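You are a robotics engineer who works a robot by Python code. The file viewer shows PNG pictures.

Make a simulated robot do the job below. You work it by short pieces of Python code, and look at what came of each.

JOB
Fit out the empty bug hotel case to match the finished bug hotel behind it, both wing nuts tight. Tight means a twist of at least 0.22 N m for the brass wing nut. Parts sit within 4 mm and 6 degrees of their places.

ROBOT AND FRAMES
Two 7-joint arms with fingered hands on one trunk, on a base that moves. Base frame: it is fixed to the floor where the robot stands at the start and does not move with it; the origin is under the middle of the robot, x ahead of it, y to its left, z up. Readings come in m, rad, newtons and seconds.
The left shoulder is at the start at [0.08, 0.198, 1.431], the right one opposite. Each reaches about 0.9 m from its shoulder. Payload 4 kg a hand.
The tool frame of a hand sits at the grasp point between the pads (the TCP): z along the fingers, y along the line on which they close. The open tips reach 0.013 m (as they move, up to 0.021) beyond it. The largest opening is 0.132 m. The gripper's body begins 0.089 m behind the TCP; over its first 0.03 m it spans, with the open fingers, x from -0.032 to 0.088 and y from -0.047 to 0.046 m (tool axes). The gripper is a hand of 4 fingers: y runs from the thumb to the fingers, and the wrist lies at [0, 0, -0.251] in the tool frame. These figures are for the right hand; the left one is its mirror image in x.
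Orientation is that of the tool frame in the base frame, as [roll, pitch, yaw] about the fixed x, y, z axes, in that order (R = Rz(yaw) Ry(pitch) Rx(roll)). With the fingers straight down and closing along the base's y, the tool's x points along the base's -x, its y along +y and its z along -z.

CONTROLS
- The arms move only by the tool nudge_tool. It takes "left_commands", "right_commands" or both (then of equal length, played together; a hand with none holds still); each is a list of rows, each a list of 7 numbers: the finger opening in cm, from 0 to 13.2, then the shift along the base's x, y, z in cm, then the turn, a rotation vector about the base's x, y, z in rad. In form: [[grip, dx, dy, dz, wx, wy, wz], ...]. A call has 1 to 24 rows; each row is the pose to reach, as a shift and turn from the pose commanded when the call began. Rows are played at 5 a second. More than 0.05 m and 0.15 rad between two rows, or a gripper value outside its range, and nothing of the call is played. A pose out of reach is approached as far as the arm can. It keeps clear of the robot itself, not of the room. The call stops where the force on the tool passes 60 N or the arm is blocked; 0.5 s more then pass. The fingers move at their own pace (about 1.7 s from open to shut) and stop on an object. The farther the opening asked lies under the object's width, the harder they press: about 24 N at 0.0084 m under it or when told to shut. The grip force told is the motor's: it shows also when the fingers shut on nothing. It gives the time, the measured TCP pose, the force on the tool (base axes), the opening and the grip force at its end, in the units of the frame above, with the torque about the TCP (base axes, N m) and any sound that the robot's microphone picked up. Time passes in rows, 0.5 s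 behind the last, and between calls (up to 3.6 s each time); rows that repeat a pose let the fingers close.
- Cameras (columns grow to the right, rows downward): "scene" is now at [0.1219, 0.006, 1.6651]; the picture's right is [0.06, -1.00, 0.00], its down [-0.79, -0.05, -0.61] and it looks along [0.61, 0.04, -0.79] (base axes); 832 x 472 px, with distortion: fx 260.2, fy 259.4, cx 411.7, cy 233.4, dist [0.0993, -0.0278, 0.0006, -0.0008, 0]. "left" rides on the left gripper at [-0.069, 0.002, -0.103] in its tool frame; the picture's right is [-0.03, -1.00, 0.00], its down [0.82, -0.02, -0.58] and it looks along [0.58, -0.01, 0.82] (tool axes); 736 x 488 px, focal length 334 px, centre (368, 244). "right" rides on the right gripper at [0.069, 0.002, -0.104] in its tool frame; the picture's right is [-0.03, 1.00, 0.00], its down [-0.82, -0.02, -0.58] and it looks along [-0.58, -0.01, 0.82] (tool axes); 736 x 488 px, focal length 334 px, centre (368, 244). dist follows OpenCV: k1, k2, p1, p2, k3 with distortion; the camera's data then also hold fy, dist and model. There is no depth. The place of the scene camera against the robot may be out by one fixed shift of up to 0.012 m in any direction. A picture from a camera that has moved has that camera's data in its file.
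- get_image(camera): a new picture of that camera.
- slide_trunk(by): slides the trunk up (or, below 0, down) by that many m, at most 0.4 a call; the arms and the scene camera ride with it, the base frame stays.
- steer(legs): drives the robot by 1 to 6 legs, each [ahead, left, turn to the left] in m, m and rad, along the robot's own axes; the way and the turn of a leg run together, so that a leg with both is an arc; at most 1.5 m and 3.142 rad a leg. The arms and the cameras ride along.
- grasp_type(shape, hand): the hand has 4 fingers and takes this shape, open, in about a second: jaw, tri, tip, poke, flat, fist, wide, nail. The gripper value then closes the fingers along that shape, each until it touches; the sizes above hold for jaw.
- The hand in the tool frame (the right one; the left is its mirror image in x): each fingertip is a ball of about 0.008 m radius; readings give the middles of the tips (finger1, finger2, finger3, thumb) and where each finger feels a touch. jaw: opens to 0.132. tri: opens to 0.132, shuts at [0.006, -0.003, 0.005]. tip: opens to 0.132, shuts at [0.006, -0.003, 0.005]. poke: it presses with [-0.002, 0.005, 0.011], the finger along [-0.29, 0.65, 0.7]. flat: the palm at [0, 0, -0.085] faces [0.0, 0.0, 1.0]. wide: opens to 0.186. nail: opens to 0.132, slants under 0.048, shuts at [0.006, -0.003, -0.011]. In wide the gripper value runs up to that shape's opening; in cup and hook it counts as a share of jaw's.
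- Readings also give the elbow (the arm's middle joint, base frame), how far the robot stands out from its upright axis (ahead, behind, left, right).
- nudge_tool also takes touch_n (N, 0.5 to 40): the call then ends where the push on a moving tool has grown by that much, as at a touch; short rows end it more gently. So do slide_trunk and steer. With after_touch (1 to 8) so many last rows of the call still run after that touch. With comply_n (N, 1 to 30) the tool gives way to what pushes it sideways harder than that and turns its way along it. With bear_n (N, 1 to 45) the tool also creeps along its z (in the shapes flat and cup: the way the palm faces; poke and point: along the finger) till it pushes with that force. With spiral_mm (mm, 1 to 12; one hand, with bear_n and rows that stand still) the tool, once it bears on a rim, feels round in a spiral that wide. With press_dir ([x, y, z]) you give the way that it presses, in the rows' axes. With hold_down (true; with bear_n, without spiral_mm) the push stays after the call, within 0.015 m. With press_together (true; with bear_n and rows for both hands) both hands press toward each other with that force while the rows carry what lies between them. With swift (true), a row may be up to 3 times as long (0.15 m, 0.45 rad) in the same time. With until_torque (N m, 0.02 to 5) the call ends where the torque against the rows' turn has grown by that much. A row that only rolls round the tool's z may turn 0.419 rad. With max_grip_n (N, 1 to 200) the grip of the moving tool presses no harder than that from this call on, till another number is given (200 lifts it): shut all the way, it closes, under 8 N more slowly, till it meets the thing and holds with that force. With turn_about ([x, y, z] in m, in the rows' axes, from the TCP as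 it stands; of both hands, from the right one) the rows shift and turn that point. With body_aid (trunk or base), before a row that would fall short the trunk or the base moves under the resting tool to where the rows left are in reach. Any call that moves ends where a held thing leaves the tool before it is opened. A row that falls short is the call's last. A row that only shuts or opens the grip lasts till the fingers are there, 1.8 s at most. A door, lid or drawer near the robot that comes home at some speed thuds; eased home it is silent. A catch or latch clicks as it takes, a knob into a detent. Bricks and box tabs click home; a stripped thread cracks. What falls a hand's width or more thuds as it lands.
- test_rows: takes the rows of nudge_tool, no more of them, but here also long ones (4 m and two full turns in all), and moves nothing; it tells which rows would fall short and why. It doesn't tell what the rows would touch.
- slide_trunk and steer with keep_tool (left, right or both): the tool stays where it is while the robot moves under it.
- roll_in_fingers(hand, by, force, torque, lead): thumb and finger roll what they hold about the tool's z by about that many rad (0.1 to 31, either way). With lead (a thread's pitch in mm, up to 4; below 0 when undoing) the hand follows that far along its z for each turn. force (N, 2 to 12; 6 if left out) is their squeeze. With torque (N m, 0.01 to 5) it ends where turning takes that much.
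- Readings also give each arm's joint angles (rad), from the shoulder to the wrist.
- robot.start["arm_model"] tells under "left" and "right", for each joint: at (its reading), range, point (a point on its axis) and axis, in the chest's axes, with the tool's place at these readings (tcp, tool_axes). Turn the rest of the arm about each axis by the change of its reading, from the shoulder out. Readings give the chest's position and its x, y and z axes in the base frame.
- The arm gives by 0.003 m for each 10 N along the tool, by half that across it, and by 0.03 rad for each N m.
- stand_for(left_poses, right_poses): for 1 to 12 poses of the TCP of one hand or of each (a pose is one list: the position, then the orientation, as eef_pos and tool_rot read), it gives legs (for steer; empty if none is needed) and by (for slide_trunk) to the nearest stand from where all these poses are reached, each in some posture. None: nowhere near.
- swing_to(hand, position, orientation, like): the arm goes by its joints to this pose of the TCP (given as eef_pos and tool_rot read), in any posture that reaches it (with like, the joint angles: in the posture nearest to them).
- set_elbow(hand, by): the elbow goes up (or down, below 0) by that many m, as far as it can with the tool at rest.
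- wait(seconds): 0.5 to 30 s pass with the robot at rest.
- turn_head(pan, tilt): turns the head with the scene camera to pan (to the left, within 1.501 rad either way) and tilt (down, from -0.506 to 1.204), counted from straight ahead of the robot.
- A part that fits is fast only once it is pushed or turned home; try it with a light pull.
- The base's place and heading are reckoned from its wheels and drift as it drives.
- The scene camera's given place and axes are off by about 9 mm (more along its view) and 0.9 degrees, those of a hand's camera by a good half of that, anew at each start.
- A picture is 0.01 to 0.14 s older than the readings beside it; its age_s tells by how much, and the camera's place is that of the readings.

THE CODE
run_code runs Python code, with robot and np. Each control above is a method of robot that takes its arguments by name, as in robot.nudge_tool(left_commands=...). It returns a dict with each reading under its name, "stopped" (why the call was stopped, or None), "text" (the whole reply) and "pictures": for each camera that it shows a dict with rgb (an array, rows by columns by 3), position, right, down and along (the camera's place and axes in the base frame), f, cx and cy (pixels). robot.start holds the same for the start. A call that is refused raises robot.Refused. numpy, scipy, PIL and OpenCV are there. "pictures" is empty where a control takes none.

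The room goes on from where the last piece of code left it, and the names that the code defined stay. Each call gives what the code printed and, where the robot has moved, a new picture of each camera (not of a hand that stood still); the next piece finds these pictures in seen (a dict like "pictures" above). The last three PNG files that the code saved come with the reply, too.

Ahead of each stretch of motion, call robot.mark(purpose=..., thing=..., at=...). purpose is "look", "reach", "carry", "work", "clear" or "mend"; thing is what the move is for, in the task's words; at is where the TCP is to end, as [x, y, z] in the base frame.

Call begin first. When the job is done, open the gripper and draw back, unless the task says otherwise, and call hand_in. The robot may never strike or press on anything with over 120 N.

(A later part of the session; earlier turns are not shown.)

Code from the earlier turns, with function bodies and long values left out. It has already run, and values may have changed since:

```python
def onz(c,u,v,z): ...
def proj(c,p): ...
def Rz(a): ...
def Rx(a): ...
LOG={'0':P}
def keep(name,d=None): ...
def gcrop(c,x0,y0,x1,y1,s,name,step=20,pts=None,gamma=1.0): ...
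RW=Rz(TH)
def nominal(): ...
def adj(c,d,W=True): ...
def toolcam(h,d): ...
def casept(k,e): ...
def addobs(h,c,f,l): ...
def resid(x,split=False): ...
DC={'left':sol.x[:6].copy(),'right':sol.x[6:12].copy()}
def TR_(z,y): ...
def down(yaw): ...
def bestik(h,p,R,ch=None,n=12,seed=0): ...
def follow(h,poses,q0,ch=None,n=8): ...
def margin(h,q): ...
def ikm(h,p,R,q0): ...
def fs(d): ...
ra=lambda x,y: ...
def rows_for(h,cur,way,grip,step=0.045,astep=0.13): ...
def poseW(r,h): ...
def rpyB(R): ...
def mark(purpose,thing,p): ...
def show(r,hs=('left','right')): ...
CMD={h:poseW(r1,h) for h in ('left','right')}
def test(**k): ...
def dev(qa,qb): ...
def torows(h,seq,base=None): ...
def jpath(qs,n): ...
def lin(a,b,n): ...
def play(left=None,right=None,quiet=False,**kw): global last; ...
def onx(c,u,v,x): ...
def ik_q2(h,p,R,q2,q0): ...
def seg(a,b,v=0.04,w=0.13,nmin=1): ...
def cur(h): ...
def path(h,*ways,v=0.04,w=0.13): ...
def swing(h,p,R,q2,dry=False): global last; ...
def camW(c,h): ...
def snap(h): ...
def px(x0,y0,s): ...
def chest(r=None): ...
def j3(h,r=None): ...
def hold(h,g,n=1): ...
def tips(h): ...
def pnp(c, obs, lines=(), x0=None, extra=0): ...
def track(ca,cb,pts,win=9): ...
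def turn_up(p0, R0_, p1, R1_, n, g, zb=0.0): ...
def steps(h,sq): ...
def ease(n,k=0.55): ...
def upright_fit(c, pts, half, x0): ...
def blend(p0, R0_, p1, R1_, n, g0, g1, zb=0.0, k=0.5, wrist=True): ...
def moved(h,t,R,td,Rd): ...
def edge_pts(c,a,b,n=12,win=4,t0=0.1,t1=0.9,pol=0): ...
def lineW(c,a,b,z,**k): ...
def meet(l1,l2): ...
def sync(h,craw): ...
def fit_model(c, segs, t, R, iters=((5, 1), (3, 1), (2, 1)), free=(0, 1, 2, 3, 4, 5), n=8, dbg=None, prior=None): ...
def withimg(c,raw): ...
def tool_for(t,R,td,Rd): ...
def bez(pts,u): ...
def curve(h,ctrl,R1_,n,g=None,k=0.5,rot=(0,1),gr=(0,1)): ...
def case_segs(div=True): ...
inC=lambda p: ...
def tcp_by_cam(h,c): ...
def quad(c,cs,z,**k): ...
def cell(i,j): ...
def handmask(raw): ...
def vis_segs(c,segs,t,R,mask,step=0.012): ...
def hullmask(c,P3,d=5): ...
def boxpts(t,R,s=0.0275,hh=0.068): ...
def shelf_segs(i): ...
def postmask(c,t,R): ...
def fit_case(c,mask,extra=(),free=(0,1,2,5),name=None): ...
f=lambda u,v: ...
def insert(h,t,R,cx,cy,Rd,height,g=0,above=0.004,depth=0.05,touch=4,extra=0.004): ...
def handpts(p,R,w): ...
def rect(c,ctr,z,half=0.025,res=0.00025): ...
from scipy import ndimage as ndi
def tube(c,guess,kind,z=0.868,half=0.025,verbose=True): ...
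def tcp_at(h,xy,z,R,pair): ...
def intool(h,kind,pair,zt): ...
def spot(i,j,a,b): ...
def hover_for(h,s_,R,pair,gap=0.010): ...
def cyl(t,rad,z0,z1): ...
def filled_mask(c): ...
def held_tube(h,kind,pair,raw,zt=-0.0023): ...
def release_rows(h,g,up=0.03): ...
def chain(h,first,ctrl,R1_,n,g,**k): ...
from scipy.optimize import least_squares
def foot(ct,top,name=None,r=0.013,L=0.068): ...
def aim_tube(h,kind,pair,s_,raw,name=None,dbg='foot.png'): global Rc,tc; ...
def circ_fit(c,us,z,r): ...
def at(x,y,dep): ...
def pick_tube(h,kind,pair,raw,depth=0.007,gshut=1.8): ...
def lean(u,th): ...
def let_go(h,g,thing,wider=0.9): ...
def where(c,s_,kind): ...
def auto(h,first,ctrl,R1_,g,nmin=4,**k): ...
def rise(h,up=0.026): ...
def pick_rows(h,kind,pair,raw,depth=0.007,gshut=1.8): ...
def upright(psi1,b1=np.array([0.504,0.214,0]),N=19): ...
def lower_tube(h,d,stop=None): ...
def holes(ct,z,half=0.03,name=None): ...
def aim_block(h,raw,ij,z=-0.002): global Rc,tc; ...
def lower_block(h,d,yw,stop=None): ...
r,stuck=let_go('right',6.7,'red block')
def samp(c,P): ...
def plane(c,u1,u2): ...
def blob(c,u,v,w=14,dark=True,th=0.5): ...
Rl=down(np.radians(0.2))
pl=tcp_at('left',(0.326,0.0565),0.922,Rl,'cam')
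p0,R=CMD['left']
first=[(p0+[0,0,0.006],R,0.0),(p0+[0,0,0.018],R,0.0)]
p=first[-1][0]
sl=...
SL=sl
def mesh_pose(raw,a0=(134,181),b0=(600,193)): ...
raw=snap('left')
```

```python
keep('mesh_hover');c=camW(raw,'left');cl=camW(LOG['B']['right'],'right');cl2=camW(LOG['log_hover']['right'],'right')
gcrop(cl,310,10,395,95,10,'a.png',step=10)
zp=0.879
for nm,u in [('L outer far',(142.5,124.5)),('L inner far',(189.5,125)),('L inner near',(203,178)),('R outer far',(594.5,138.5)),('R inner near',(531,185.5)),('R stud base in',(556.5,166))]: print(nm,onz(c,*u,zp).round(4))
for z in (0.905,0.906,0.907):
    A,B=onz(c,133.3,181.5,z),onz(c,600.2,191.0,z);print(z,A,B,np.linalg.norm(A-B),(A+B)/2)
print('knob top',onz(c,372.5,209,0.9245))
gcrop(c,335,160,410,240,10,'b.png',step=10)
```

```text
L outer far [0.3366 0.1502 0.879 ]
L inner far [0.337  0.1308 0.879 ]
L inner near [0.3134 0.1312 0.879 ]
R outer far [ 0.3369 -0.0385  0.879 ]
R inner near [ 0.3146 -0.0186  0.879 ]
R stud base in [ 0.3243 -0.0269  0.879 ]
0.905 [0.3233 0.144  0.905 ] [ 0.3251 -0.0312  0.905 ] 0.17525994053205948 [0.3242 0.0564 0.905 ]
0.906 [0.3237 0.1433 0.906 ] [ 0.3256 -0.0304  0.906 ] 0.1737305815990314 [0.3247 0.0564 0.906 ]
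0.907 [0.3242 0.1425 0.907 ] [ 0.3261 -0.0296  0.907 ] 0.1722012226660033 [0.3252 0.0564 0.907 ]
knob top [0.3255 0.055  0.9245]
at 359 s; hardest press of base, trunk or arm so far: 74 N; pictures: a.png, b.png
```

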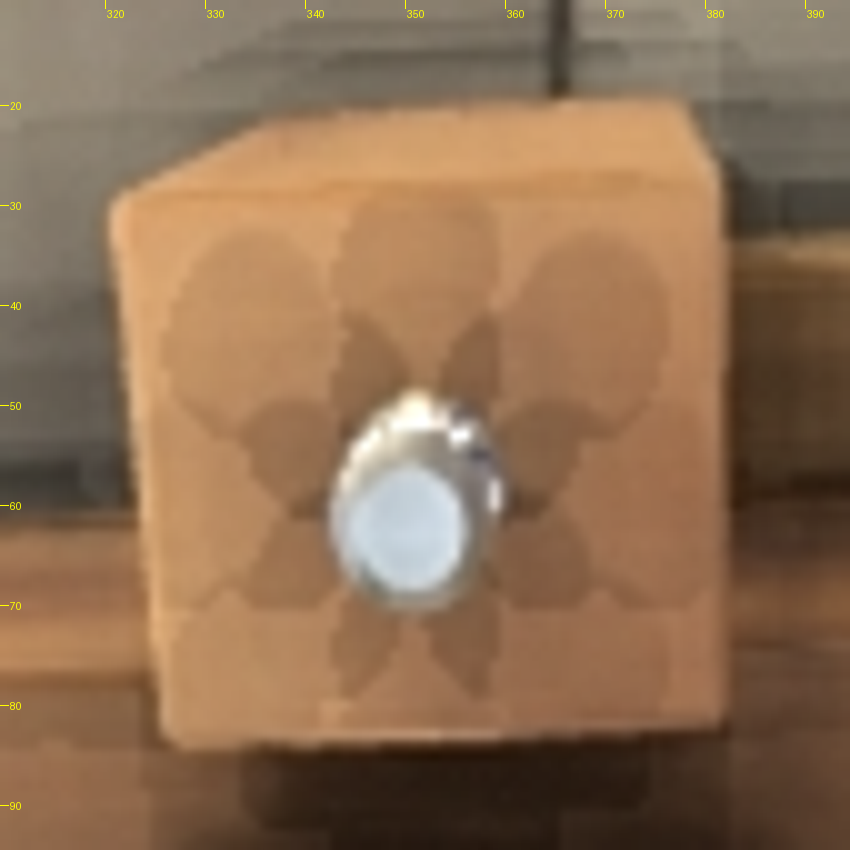

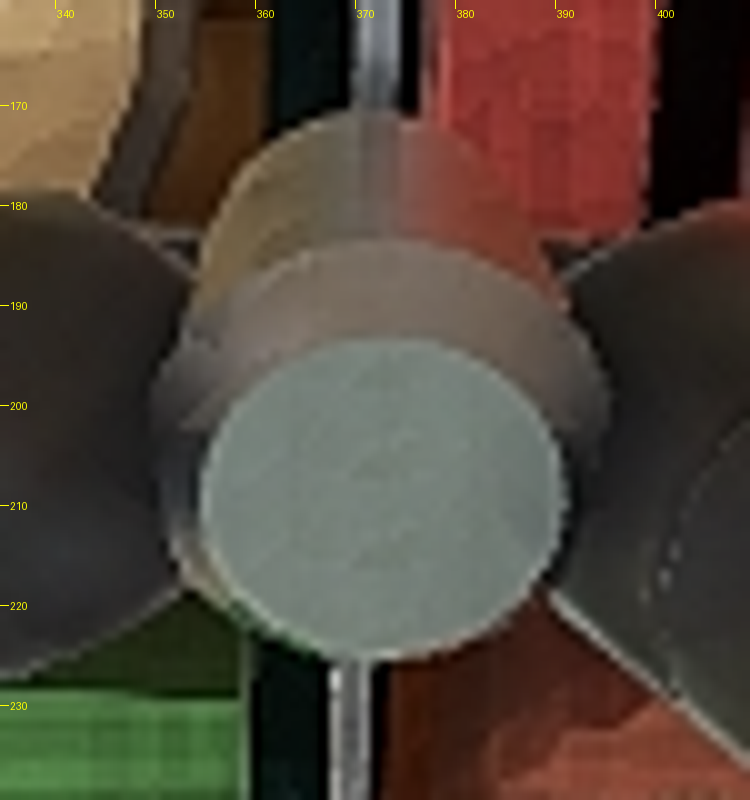

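```python
p0,R=CMD['left'];R=Rx(np.radians(-0.9))@R;p=p0+[-0.0003,0.001,-0.003]
sl=[(p,R,0.0)];sl+=lin(sl[-1],(p-[0,0,0.028],R,0.0),7)
r=play(left=sl,touch_n=2.5);CMD['left']=(CMD['left'][0],R);print('down by',p0[2]-poseW(r,'left')[0][2])
raw=snap('left');gcrop(raw,70,110,220,240,6,'a.png',step=10);gcrop(raw,520,120,670,250,6,'b.png',step=10)
```

```text
left off mm [-1.5 -1.   5.5] mrad [-2.9  0.9 -2.9]
t 361.4 stopped: stopped in row 8 (left hand): the force on the tool changed by as much as was asked; the commanded pose now lies on the row's line, as far along as the tool got chest [-0.1733  0.0016  1.3352]
  left [0.3062 0.0564 0.8965] z [-0.001 -0.019 -1.   ] y [-0.001  1.    -0.019] w 0.007 gf 14.7 F [-0.5 -1.2 -0.4] T [-0.03 -0.    0.01] q [-0.33 -0.24  1.18  0.89  2.31  2.31 -2.08]
  > left_touch: [[-0.019, 0.0075, 0.0032], -, -, [-0.0191, -0.007, 0.0049]]
  > right_touch: [[0.019, 0.0042, 0.0039], [-0.0168, 0.0006, 0.0039], [-0.0164, -0.0031, 0.0039], [0.0184, 0.0004, 0.0045]]
  > left joints allow a turn about the tool's z of: [1.047, -5.411]
  > hardest press of base, trunk or arm so far: 74 N
  > stops so far: 2
  > stopped in row 8 (left hand): the force on the tool changed by as much as was asked; the commanded pose now lies on the row's line, as far along as the tool got
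down by 0.025500000000000078
at 361 s; hardest press of base, trunk or arm so far: 74 N; pictures: scene, left, a.png, b.png
```

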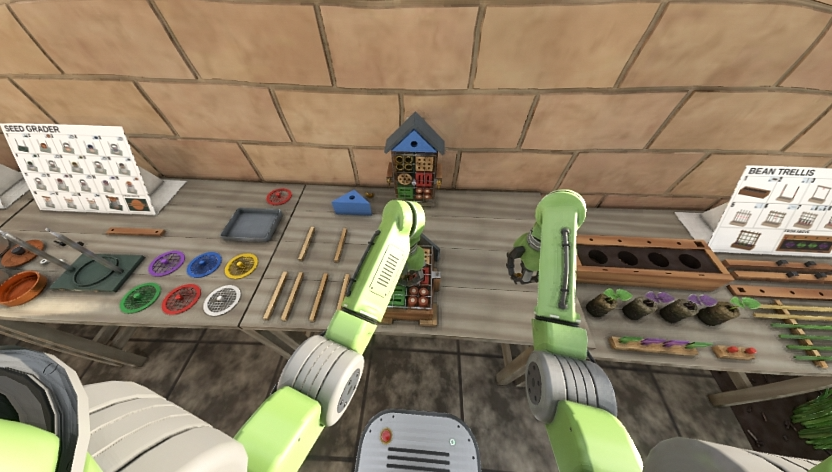

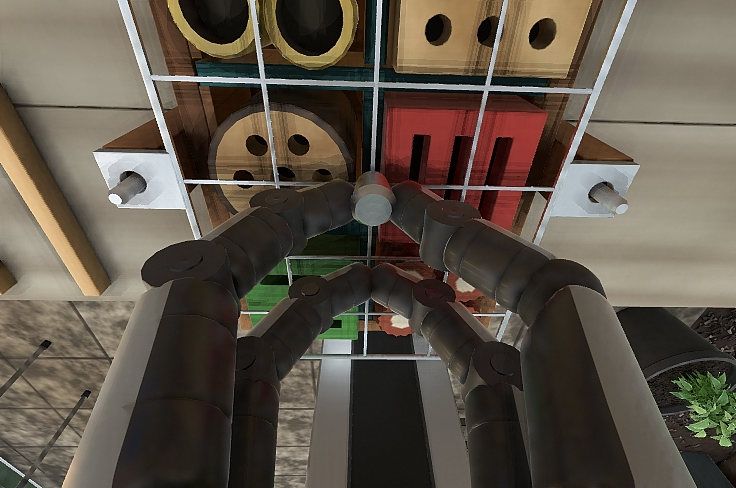

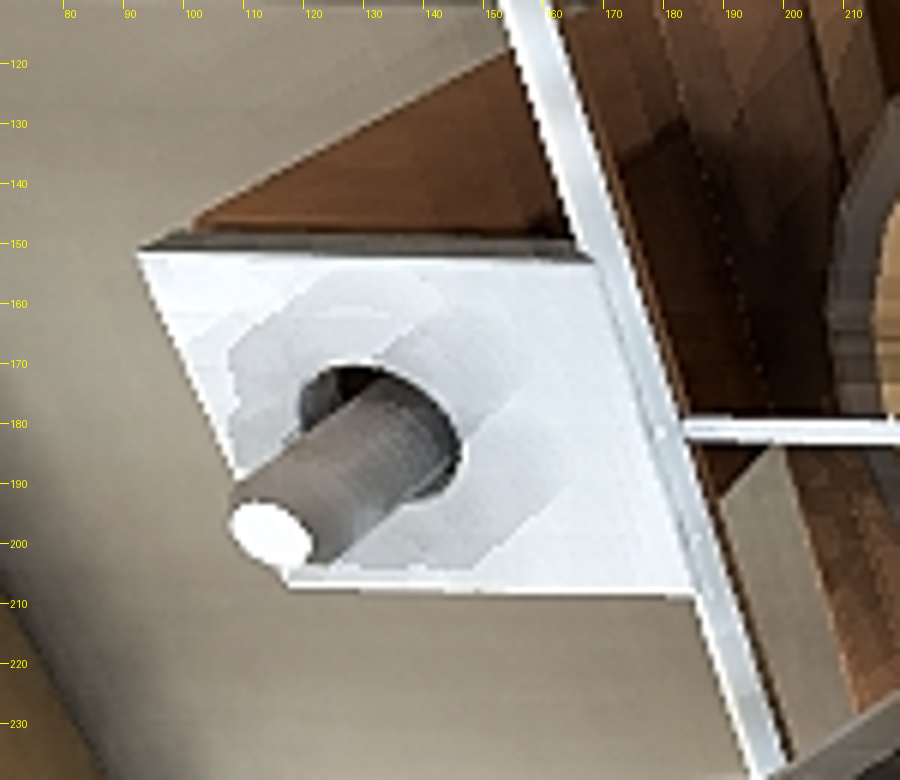

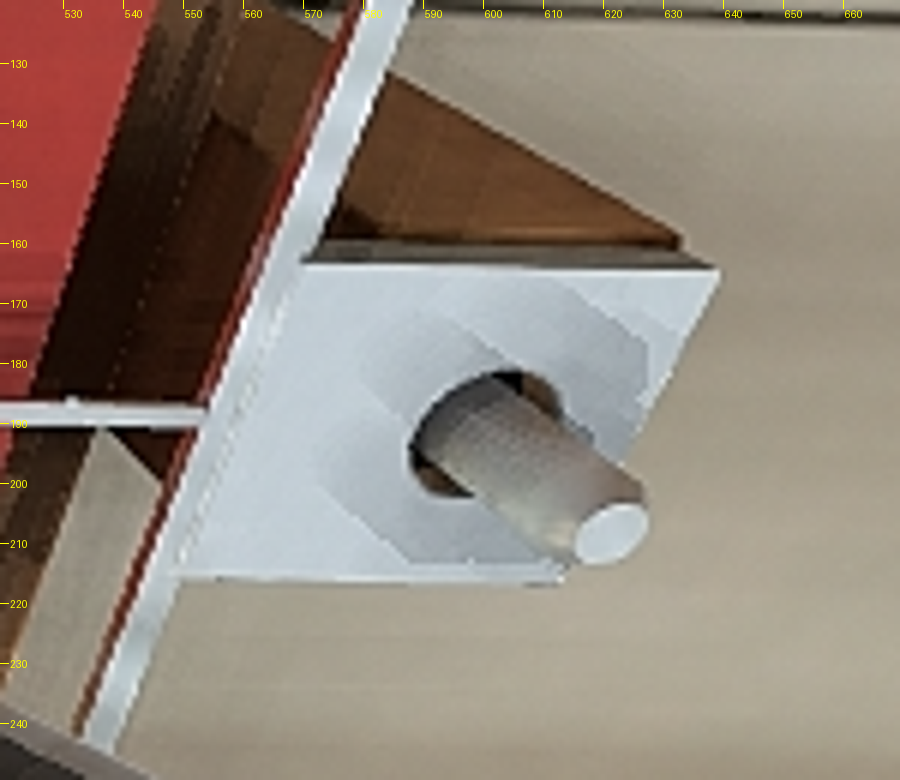

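```python
keep('mesh_on');c=camW(raw,'left');zt_=0.8815
A,B=onz(c,132.7,181.3,zt_),onz(c,600.2,191.5,zt_);print(A,B,np.linalg.norm(A-B))
for z in (0.891,0.892,0.893):
    a_,b_=onz(c,114.5,198.5,z),onz(c,621.3,208.3,z);print(z,a_,b_,np.linalg.norm(a_-b_))
r,stuck=let_go('left',3.2,'mesh');assert not stuck
raw=snap('left');gcrop(raw,70,60,670,250,2,'a.png')
```

```text
[0.3258 0.1425 0.8815] [ 0.3259 -0.0291  0.8815] 0.17157165855019071
0.891 [0.3238 0.144  0.891 ] [ 0.3241 -0.0319  0.891 ] 0.17590430891226444
0.892 [0.3243 0.1432 0.892 ] [ 0.3246 -0.031   0.892 ] 0.17418575945547918
0.893 [0.3249 0.1424 0.893 ] [ 0.3252 -0.03    0.893 ] 0.17246720999869392
  touch [[-0.0181, 0.0291, 0.0154], [0.0177, 0.0249, 0.0139], None, None] [[-0.018, 0.0293, 0.0065], [0.0179, 0.0249, 0.0063], [0.0177, -0.024, 0.0058], [-0.0179, -0.0234, 0.0049]]
Traceback (most recent call last):
  File "code194", line 5, in <module>
    r,stuck=let_go('left',3.2,'mesh');assert not stuck
                                             ^^^^^^^^^
AssertionError
at 364 s; hardest press of base, trunk or arm so far: 74 N; pictures: scene, left
```

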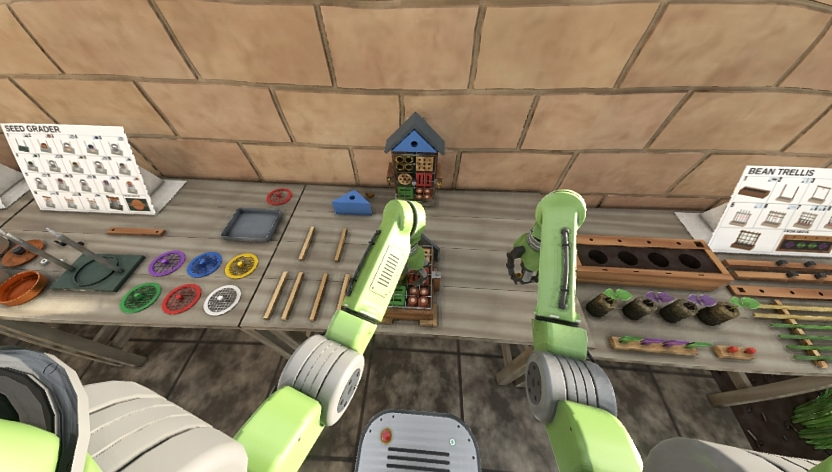

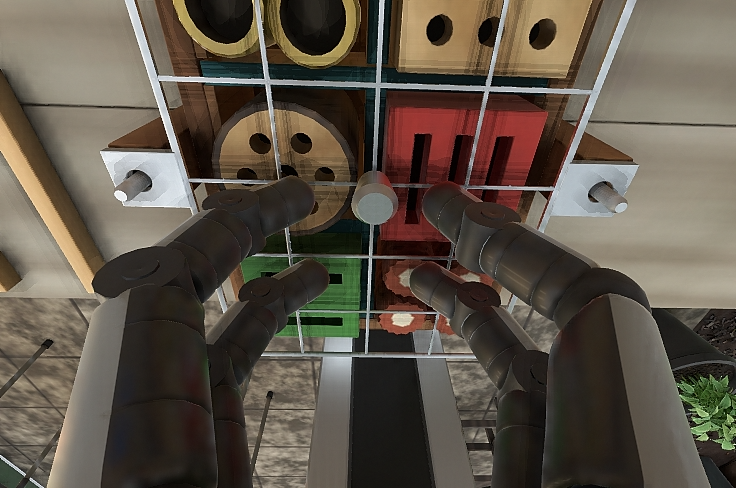

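```python
p0,R=CMD['left'];first=[(p0+[0,0,0.008],R,3.2),(p0+[0,0,0.024],R,3.2)];p=first[-1][0];pw=np.array([0.42,0.297,0.915])
sl=auto('left',first,[p+[0,0.005,0.02],[0.35,0.19,0.94],pw+[-0.02,-0.02,0.01],pw],down(np.radians(90)),7.8,k=0.25,gr=(0.5,0.5001))
q0=CMD['right'][0];pr=np.array([0.3255,-0.0295,0.920]);Rr=down(np.radians(155));sr=auto('right',[],[q0+[0,0.07,0.008],pr+[0,-0.04,0.015],pr],Rr,0.0,nmin=10,k=0.35)
sr=hold('right',0.0,max(5,len(sl)-len(sr)))+sr;print(len(sl),len(sr));sl+=[sl[-1]]*(len(sr)-len(sl));test(left=sl,right=sr)
for a,b in zip(sl,sr): print(a[0].round(3),b[0].round(3))
```

```text
16 16
every row is in reach
left fingertips at the last pose, as now bent (base frame): [[0.679, 0.479, 0.908], [0.693, 0.446, 0.908], [0.74, 0.46, 0.908], [0.729, 0.494, 0.909]]
right fingertips at the last pose, as now bent (base frame): [[0.73, 0.12, 0.915], [0.695, 0.128, 0.914], [0.697, 0.142, 0.915], [0.732, 0.135, 0.914]]
--
[0.306 0.056 0.904] [ 0.32  -0.25   0.925]
[0.306 0.056 0.92 ] [ 0.32  -0.25   0.925]
[0.307 0.06  0.924] [ 0.32  -0.25   0.925]
[0.309 0.067 0.928] [ 0.32  -0.25   0.925]
[0.314 0.079 0.931] [ 0.32  -0.25   0.925]
[0.32  0.097 0.933] [ 0.32  -0.25   0.925]
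[0.329 0.12  0.934] [ 0.32  -0.235  0.927]
[0.34  0.148 0.935] [ 0.32  -0.217  0.928]
[0.353 0.178 0.934] [ 0.321 -0.192  0.93 ]
[0.367 0.207 0.931] [ 0.322 -0.162  0.931]
[0.38  0.233 0.929] [ 0.323 -0.128  0.931]
[0.391 0.255 0.926] [ 0.324 -0.097  0.93 ]
[0.401 0.271 0.923] [ 0.325 -0.07   0.928]
[0.409 0.283 0.92 ] [ 0.325 -0.051  0.926]
[0.415 0.292 0.917] [ 0.325 -0.038  0.923]
[0.42  0.297 0.915] [ 0.326 -0.03   0.92 ]
at 364 s; hardest press of base, trunk or arm so far: 74 N; pictures: scene
```

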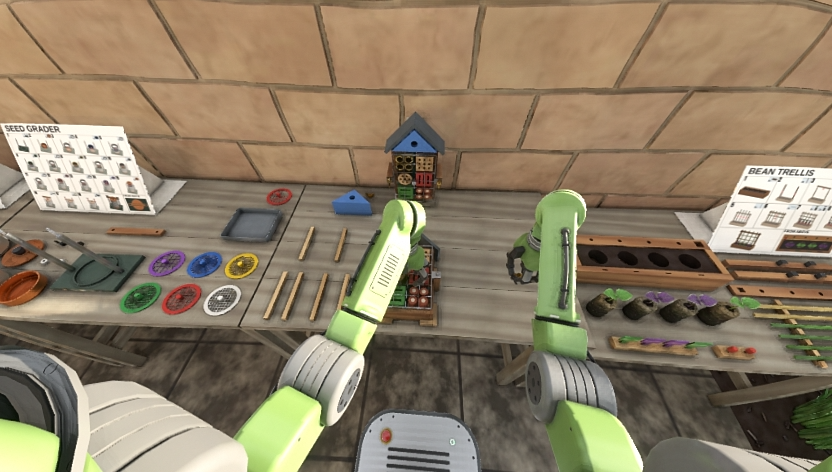

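```python
mark('carry','wing nut',pr-[0,0,0.012]);r=play(left=sl,right=sr)
raw=snap('right');gcrop(raw,250,110,490,310,5,'a.png',step=10,gamma=0.8)
```

```text
left off mm [ 0.5  0.1 -0.4] mrad [-4.  -3.6  0.8]
  right off mm [ 0.1  2.3 -0.8] mrad [-1.8 -2.5 -0.7]
t 367.8 stopped: None chest [-0.1732  0.0033  1.3373]
  left [0.4205 0.2971 0.9146] z [ 0.004 -0.004 -1.   ] y [-1.    -0.001 -0.004] w 0.0776 gf 0.1 F [-0.7 -0.7 -0.5] T [0.   0.   0.02] q [ 0.19  0.32  0.72  0.78  2.31  2.3  -1.02]
  right [ 0.3256 -0.0272  0.9192] z [ 0.002 -0.002 -1.   ] y [-0.423 -0.906  0.001] w 0.0 gf 8.2 F [ 0.2 -0.8 -0.4] T [-0.01 -0.02  0.01] q [-0.39  0.04  0.79  1.14  1.05 -2.59 -2.84]
  > right_touch: [[0.0186, 0.0031, 0.0038], [-0.0152, 0.0004, 0.005], [-0.0164, -0.0038, 0.004], [0.0178, 0.0002, 0.0051]]
  > left joints allow a turn about the tool's z of: [2.094, -4.189]
  > right joints allow a turn about the tool's z of: [6.109, -0.349]
  > hardest press of base, trunk or arm so far: 74 N
  > stops so far: 2
at 368 s; hardest press of base, trunk or arm so far: 74 N; pictures: scene, right, left, a.png
```

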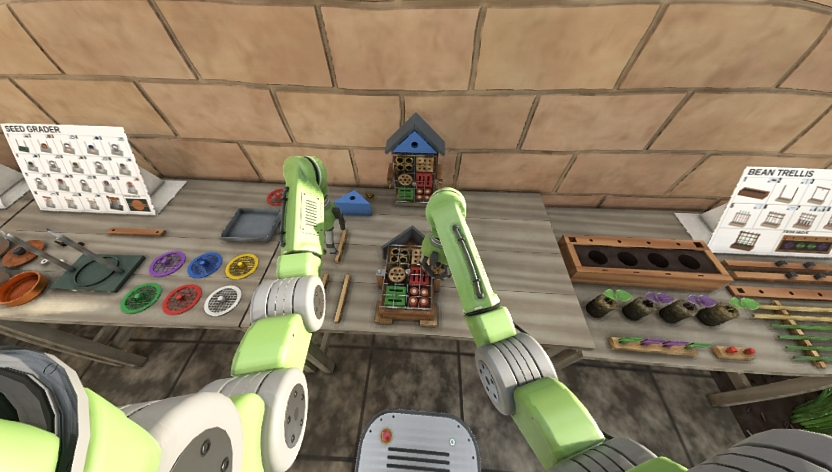

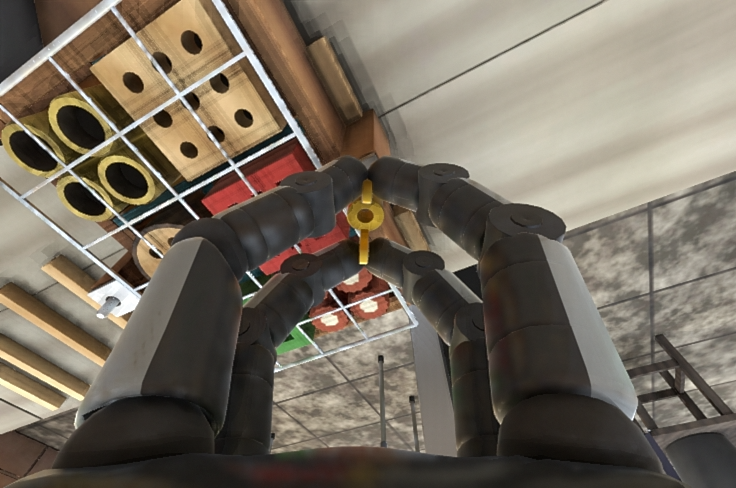

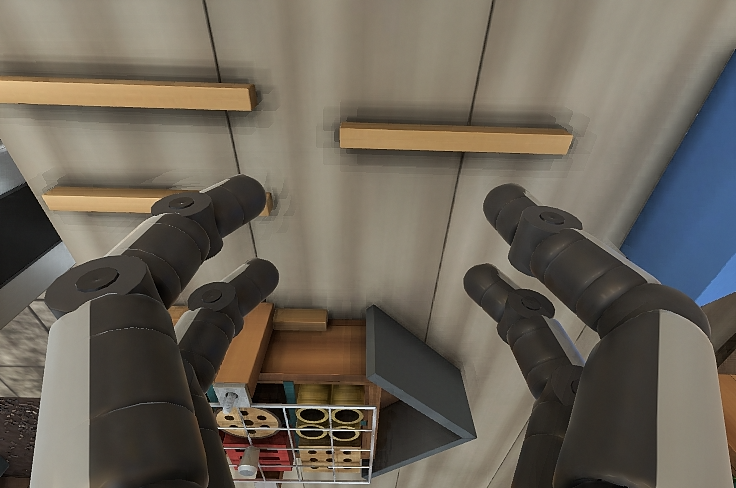

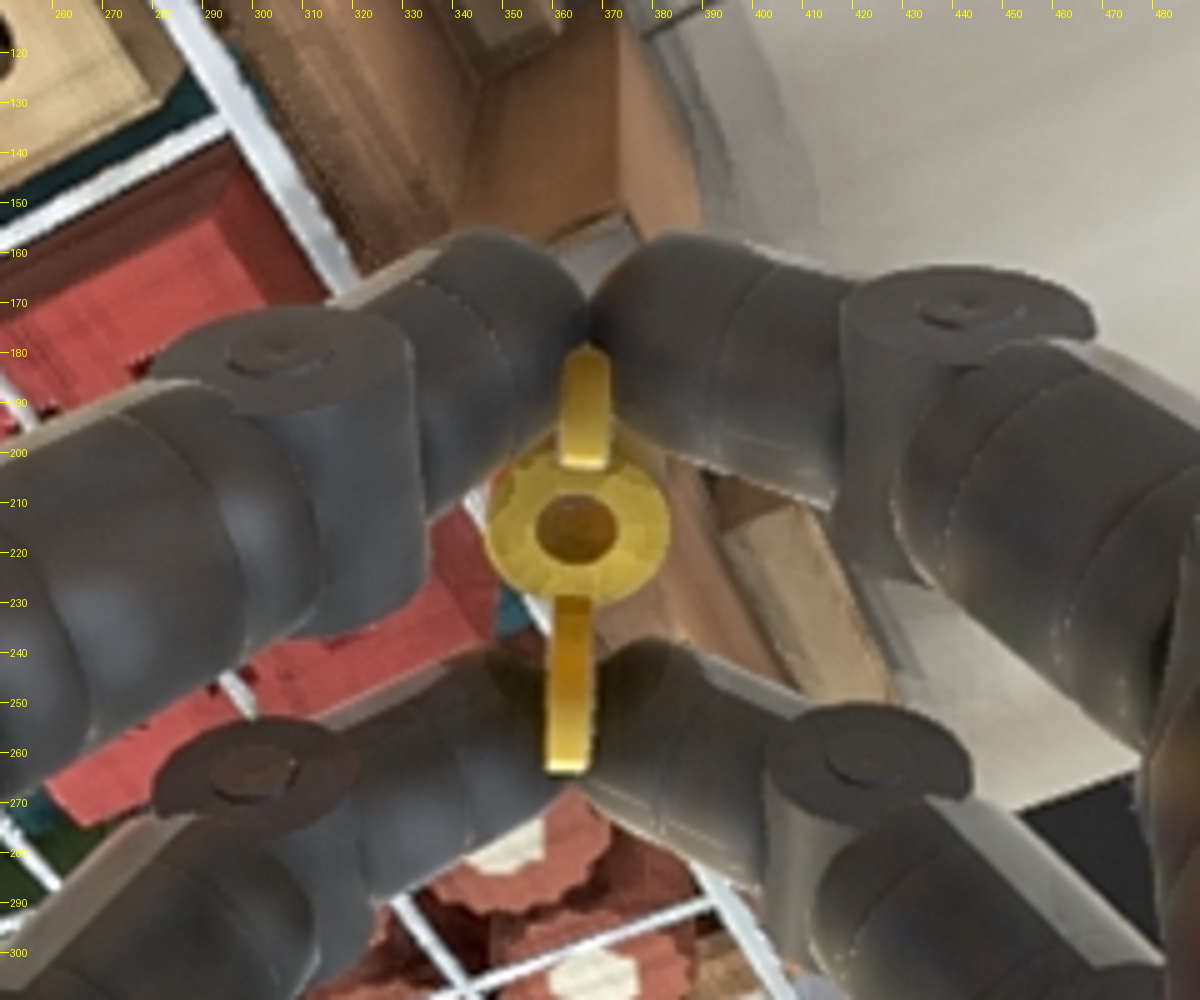

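```python
keep('nutR_hover');c=camW(raw,'right');cm=camW(LOG['mesh_on']['left'],'left');pt,Rt=tcp_by_cam('right',c);ct=withimg(toolcam('right',DC['right']),raw)
studR=np.array([0.3252,-0.030,0.893]);studL=np.array([0.3249,0.1424,0.893])
print('corner rel stud',(onz(cm,639.5,164.3,0.8815)-studR)*1000)
def ridge_fit(c,t,yaw,mask,z,iters=(6,3,2),dbg=None):
    img=ndi.gaussian_filter(c['rgb'].astype(float).min(2),0.7);L=[((x,-0.0665),(x,0.0665)) for x in (-0.07,-0.035,0,0.035,0.07)]+[((-0.10,y),(0.10,y)) for y in (-0.035,0,0.035)];x=np.r_[t,yaw,z,1.0,1.0]
    W_=lambda x,p: np.r_[x[:2],x[3]]+Rz(x[2])@[p[0]*x[4],p[1]*x[5],0]
    for win in iters:
        O=[]
        for a,b in L:
            for s in np.linspace(0.02,0.98,25):
                p=np.array(a)*(1-s)+np.array(b)*s;q=p+(np.array(b)-a)*0.01;u,v=proj(c,[W_(x,p),W_(x,q)])
                if not(8<u[0]<728 and 8<u[1]<480) or mask[int(u[1]),int(u[0])]: continue
                n=np.array([u[1]-v[1],v[0]-u[0]]);n/=np.linalg.norm(n);ss=np.arange(-win-4,win+4.01,.25);pr_=ndi.map_coordinates(img,[u[1]+ss*n[1],u[0]+ss*n[0]],order=1)
                sc=np.minimum(pr_[16:-16]-pr_[:-32],pr_[16:-16]-pr_[32:]);k=sc.argmax()
                if sc[k]<25: continue
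                w=np.clip(pr_[k+4:k+29]-(pr_[k+16]-0.5*sc[k]),0,None);O.append((p,q,u+n*(w@ss[k+4:k+29]/w.sum())))
        def f(y):
            xx=np.r_[y,x[4:]];A=proj(c,[W_(xx,o[0]) for o in O]);B=proj(c,[W_(xx,o[1]) for o in O]);U=np.array([o[2] for o in O]);dd=(B-A)/np.linalg.norm(B-A,axis=1)[:,None];return dd[:,0]*(U[:,1]-A[:,1])-dd[:,1]*(U[:,0]-A[:,0])
        s_=least_squares(f,x[:4],loss='cauchy',f_scale=0.5,x_scale=0.01);x[:4]=s_.x
    print('  wires: %d/%d inliers rms %.2f'%((abs(s_.fun)<1).sum(),len(O),s_.fun[abs(s_.fun)<1].std()),x[:2],'yaw %.2f'%np.degrees(x[2]),'z %.4f'%x[3])
    if dbg: gcrop(c,0,0,736,488,2,dbg,pts=[o[2] for o,e in zip(O,s_.fun) if abs(e)<1],step=50)
    return x[:4]
xm=ridge_fit(cm,[0.3258,0.0567],0,handmask(cm),0.8805)
xr=ridge_fit(c,[0.3258,0.0567],0,handmask(c),0.8805,dbg='fit.png')
print('corner here',onz(c,374.3,153.7,xr[3]+0.001),'left stud here',onz(c,101,314.5,xr[3]+0.0125))
for z in (0.007,0.008,0.009): print(z,onz(ct,365,215.3,z)*1000,np.linalg.norm(onz(ct,346.7,215,z)-onz(ct,383.5,215,z))*1000)
print(pt,Rt[:,2])
```

```text
corner rel stud [ 11.5957  -8.5544 -11.5   ]
  wires: 54/56 inliers rms 0.16 [0.3245 0.0558] yaw 0.03 z 0.8776
  wires: 74/83 inliers rms 0.31 [0.3255 0.0596] yaw 0.10 z 0.8780
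corner here [ 0.3368 -0.0376  0.879 ] left stud here [0.3252 0.1478 0.8905]
0.007 [1.1877 0.3716 7.    ] 14.817885966118851
0.008 [0.6029 0.3417 8.    ] 14.94523145402494
0.009 [0.018  0.3118 9.    ] 15.072576941931032
[ 0.3251 -0.0268  0.9178] [ 0.0043 -0.0034 -1.    ]
at 368 s; hardest press of base, trunk or arm so far: 74 N; pictures: fit.png
```

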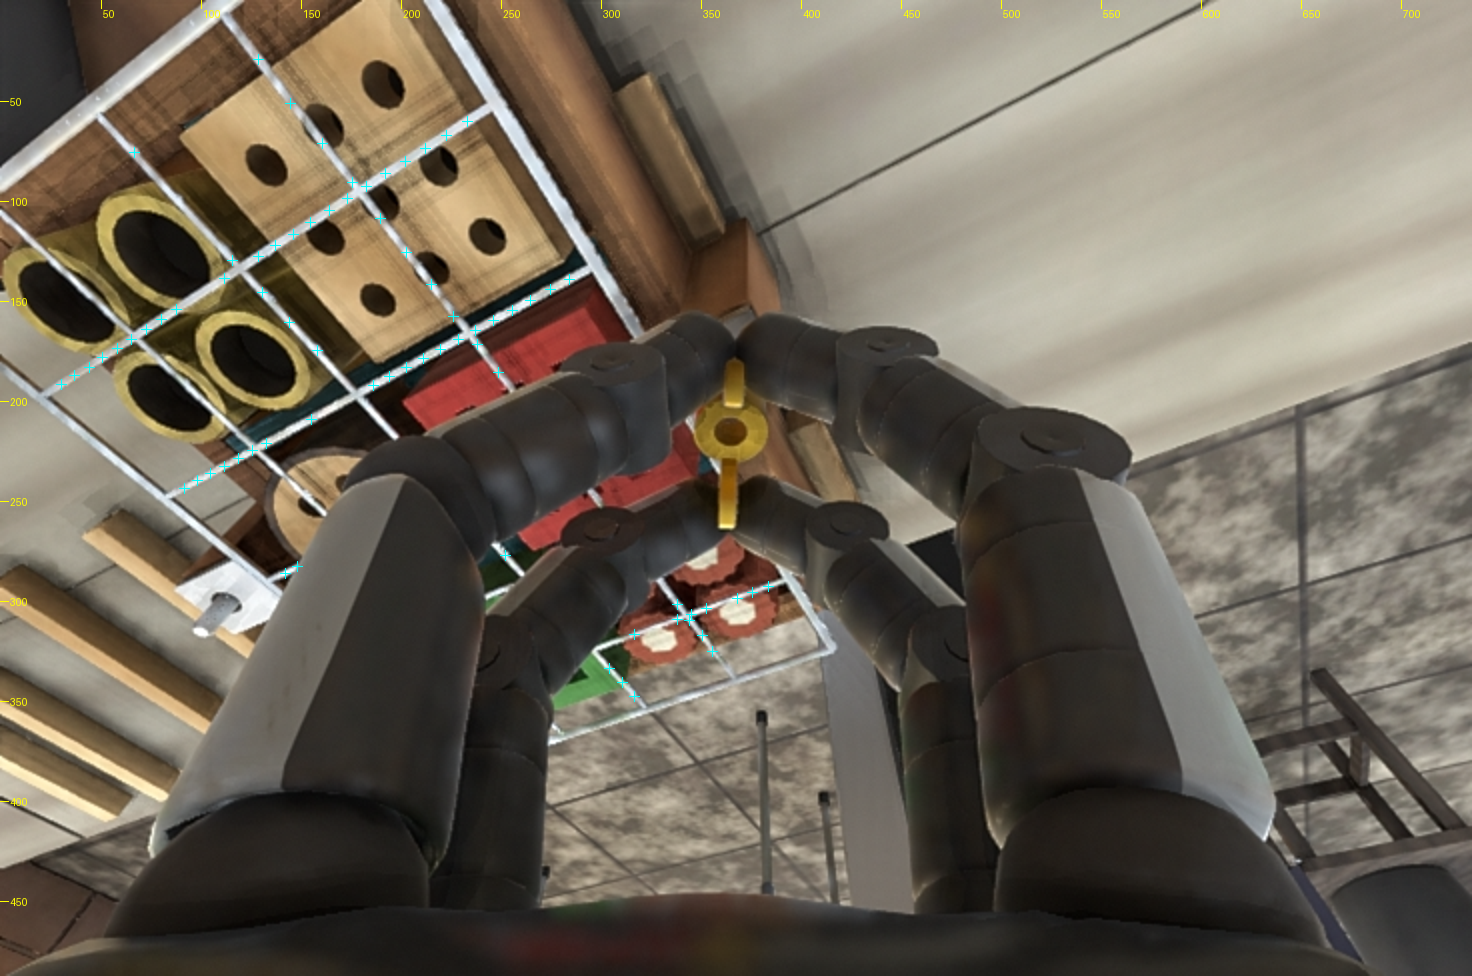

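```python
p0,R=CMD['right'];p=p0+[0.0009,-0.0017,-0.002];sr=[(p,R,0.0)];sr+=lin(sr[-1],(p-[0,0,0.012],R,0.0),5)
r=play(right=sr,touch_n=2.5);CMD['right']=(CMD['right'][0],R);print(r['text'][-400:])
raw=snap('right');gcrop(raw,300,140,430,290,7,'a.png',step=10,gamma=0.8)
```

```text
right off mm [1.2 2.7 5.2] mrad [-1.8 -2.5 -2.7]
t 369.4 stopped: stopped in row 5 (right hand): the force on the tool changed by as much as was asked; the commanded pose now lies on the row's line, as far along as the tool got chest [-0.1717  0.0029  1.3376]
  right [ 0.3276 -0.0285  0.9112] z [ 0.002 -0.002 -1.   ] y [-0.425 -0.905  0.001] w 0.0 gf 10.1 F [ 0.5  0.7 -0.3] T [-0.02  0.03  0.02] q [-0.38  0.06  0.75  1.15  1.03 -2.56 -2.87]
  > right_touch: [[0.0182, 0.0031, 0.0037], [-0.0159, 0.0014, 0.0039], [-0.0158, -0.0033, 0.0039], [0.0185, 0.0003, 0.0052]]
  > right joints allow a turn about the tool's z of: [6.283, -0.349]
  > hardest press of base, trunk or arm so far: 74 N
  > stops so far: 2
  > stopped in row 5 (right hand): the force on the tool changed by as much as was asked; the commanded pose now lies on the row's line, as far along as the tool got
.393, 0.285]
chest position: [0.2276, 0.02, 1.3376]
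chest axes: [[0.9604, 0.2786, -0.0032], [-0.2786, 0.9604, -0.0007], [0.0029, 0.0016, 1.0]]
head pan, tilt: [0.063, 0.909]
hardest press of base, trunk or arm so far: 74 N
stops so far: 2
stopped in row 5 (right hand): the force on the tool changed by as much as was asked; the commanded pose now lies on the row's line, as far along as the tool got
at 369 s; hardest press of base, trunk or arm so far: 74 N; pictures: scene, right, a.png
```

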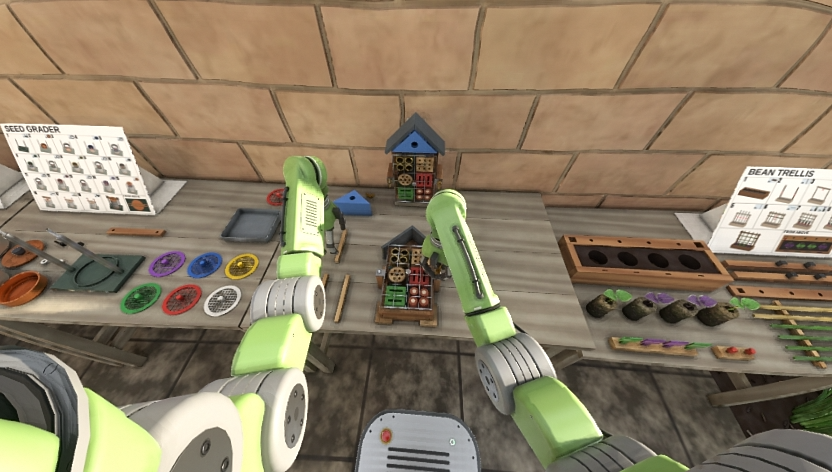

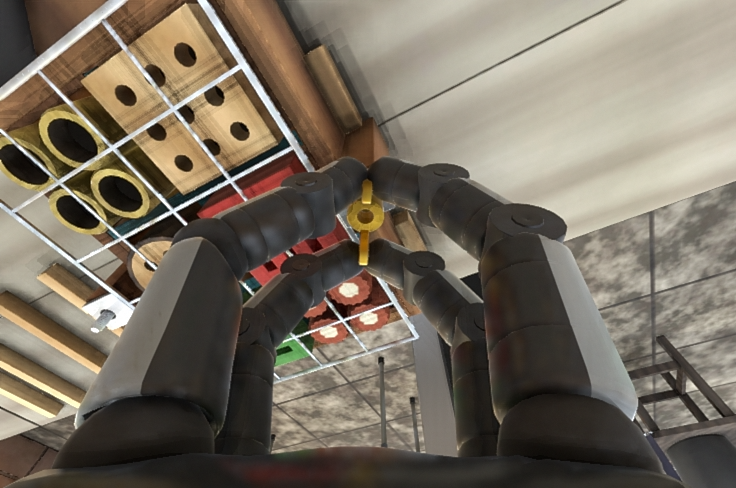

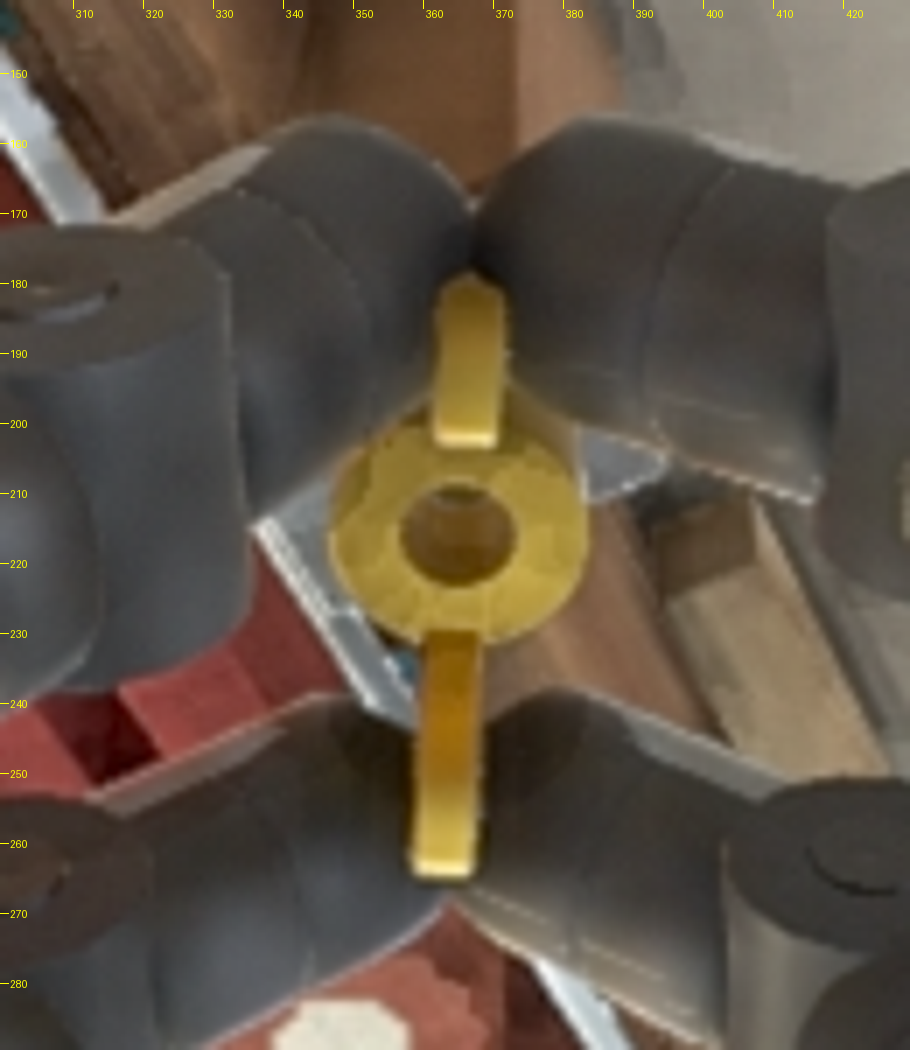

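```python
def nut_off(h,raw,side,hub=(365,215.6),zh=0.0083,guess=(0.3256,0.0585)):
    c=camW(raw,h);pt,Rt=tcp_by_cam(h,c);ct=withimg(toolcam(h,DC[h]),raw);x=ridge_fit(c,list(guess),0,handmask(c) if h=='left' or True else None,0.878)
    cz=c['position'];m=np.r_[x[:2],x[3]];m=m+(cz-m)*0.0025/(cz[2]-m[2]);st=m+Rz(x[2])@[-0.0004,side*0.086,0.0125]
    n=pt+Rt@(onz(ct,*hub,zh)+[0,0,0.009]);print('  stud tip',st,'nut foot',n,'to go',((st-n)*1000).round(1));return st-n
d=nut_off('right',raw,-1)
c=camW(raw,'right');print('near outer corner',onz(c,395,205,0.882),' stud from it',onz(c,395,205,0.882)+[0.0104,0.0086,0])
```

```text
wires: 69/82 inliers rms 0.29 [0.3249 0.0589] yaw 0.23 z 0.8779
  stud tip [ 0.3259 -0.0292  0.8929] nut foot [ 0.3279 -0.0298  0.8931] to go [-2.   0.6 -0.2]
near outer corner [ 0.3164 -0.0395  0.882 ]  stud from it [ 0.3268 -0.0309  0.882 ]
at 369 s; hardest press of base, trunk or arm so far: 74 N; pictures: none, as the robot has not moved
```

```python
p0,R=CMD['right'];p=p0+[-0.0016,0.0,0.0003];mark('work','wing nut',p-[0,0,0.011])
r=play(right=[(p,R,0.0)]*5,bear_n=4);CMD['right']=(CMD['right'][0],R);print(r['text'][-300:])
raw=snap('right');gcrop(raw,300,140,430,290,7,'a.png',step=10,gamma=0.8);d=nut_off('right',raw,-1)
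```

```text
right off mm [ 0.6  0.1 -5.1] mrad [-1.8 -2.5 -2.7]
t 370.7 stopped: None chest [-0.1727  0.005   1.3368]
  right [ 0.3266 -0.0284  0.9064] z [ 0.002 -0.002 -1.   ] y [-0.425 -0.905  0.001] w 0.0 gf 8.1 F [-0.6  1.1  0.8] T [-0.01 -0.02  0.01] q [-0.38  0.05  0.74  1.16  1.01 -2.54 -2.88]
  > left_mean force: [0.12, 0.04, -0.21]
  > right_mean force: [-0.25, 0.21, 0.18]
  > right_touch: [[0.0191, 0.0032, 0.0041], [-0.0162, 0.001, 0.0045], [-0.0162, -0.0044, 0.0031], [0.0177, 0.0, 0.005]]
  > right joints allow a turn about the tool's z of: [6.283, -0.175]
  > hardest press of base, trunk or arm so far: 74 N
  > stops so far: 2
 heading: [0.215, 0.0165, 0.279]
stands out: [0.668, 0.275, 0.393, 0.285]
chest position: [0.226, 0.0217, 1.3368]
chest axes: [[0.9604, 0.2787, -0.0027], [-0.2787, 0.9604, -0.0009], [0.0023, 0.0016, 1.0]]
head pan, tilt: [0.063, 0.909]
hardest press of base, trunk or arm so far: 74 N
stops so far: 2
  wires: 67/81 inliers rms 0.27 [0.3246 0.0585] yaw 0.08 z 0.8787
  stud tip [ 0.3254 -0.0297  0.8937] nut foot [ 0.325  -0.0301  0.8887] to go [0.4 0.4 5. ]
at 371 s; hardest press of base, trunk or arm so far: 74 N; pictures: scene, right, a.png
```

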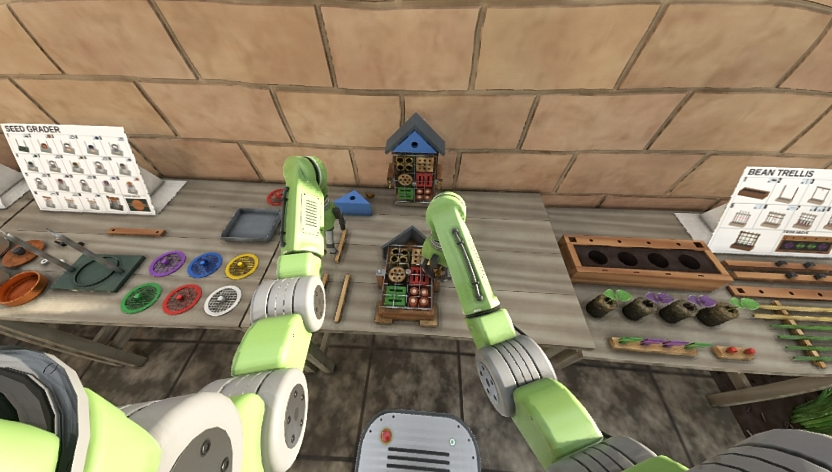

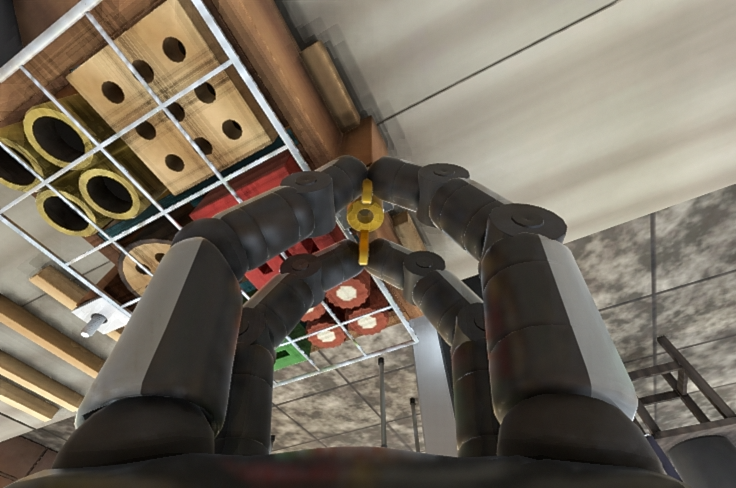

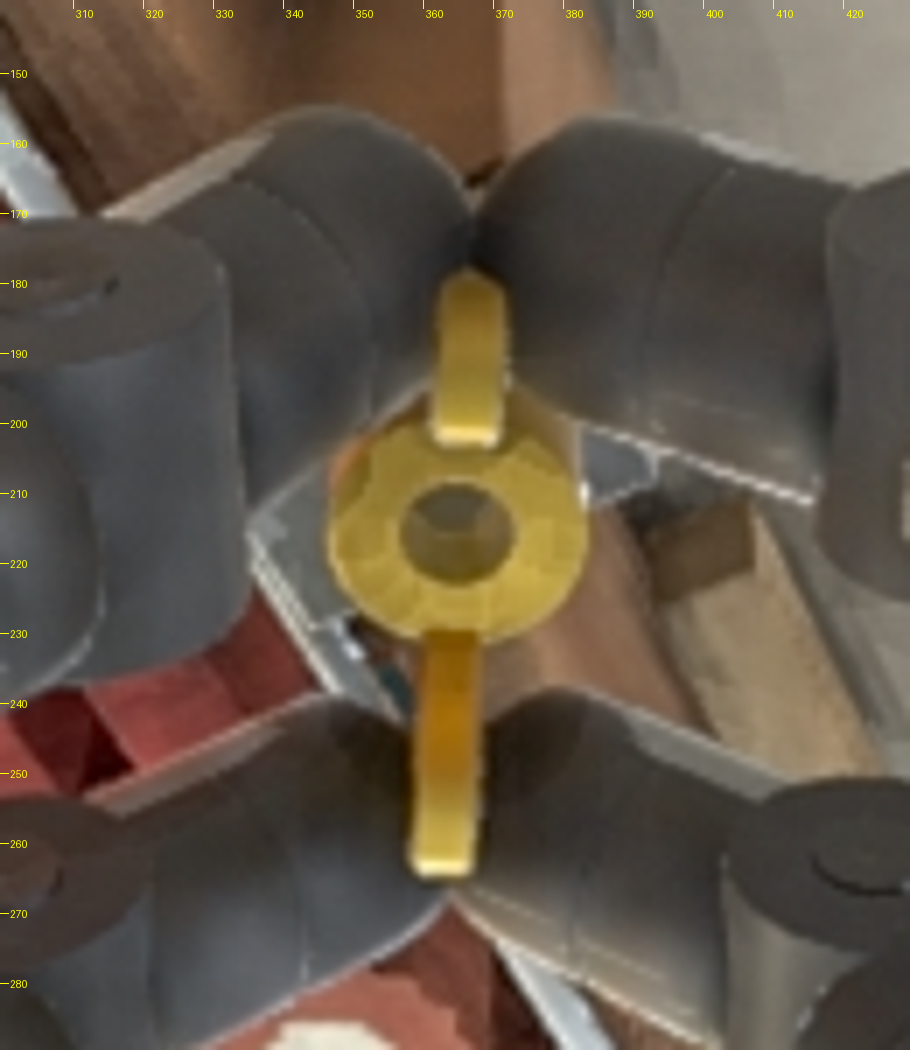

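```python
def roll_rows(h,angles,g,dz=None):
    z=RW@CMD[h][1][:,2];z=np.array([0,0,-1.]) if np.linalg.norm(z[:2])<0.02 else z
    return [[float(g if np.isscalar(g) else g[i]),0,0,0 if dz is None else float(dz[i]*100)]+list(map(float,z*a)) for i,a in enumerate(angles)]
def ramp(total,step=0.33,e=(0.3,0.65)):
    n=max(1,int(np.ceil(abs(total)/step-2*sum(e))));w=np.array(list(e)+[1.0]*n+list(e[::-1]));return np.cumsum(w)/w.sum()*total
A=ramp(5.6);print(len(A),np.diff(A).max());print(robot.test_rows(right_commands=roll_rows('right',A,0))['text'])
```

```text
20 0.31284916201117374
every row is in reach
right fingertips at the last pose, as now bent (base frame): [[0.733, 0.132, 0.902], [0.701, 0.116, 0.9], [0.694, 0.128, 0.902], [0.727, 0.145, 0.901]]
at 371 s; hardest press of base, trunk or arm so far: 74 N; pictures: scene
```

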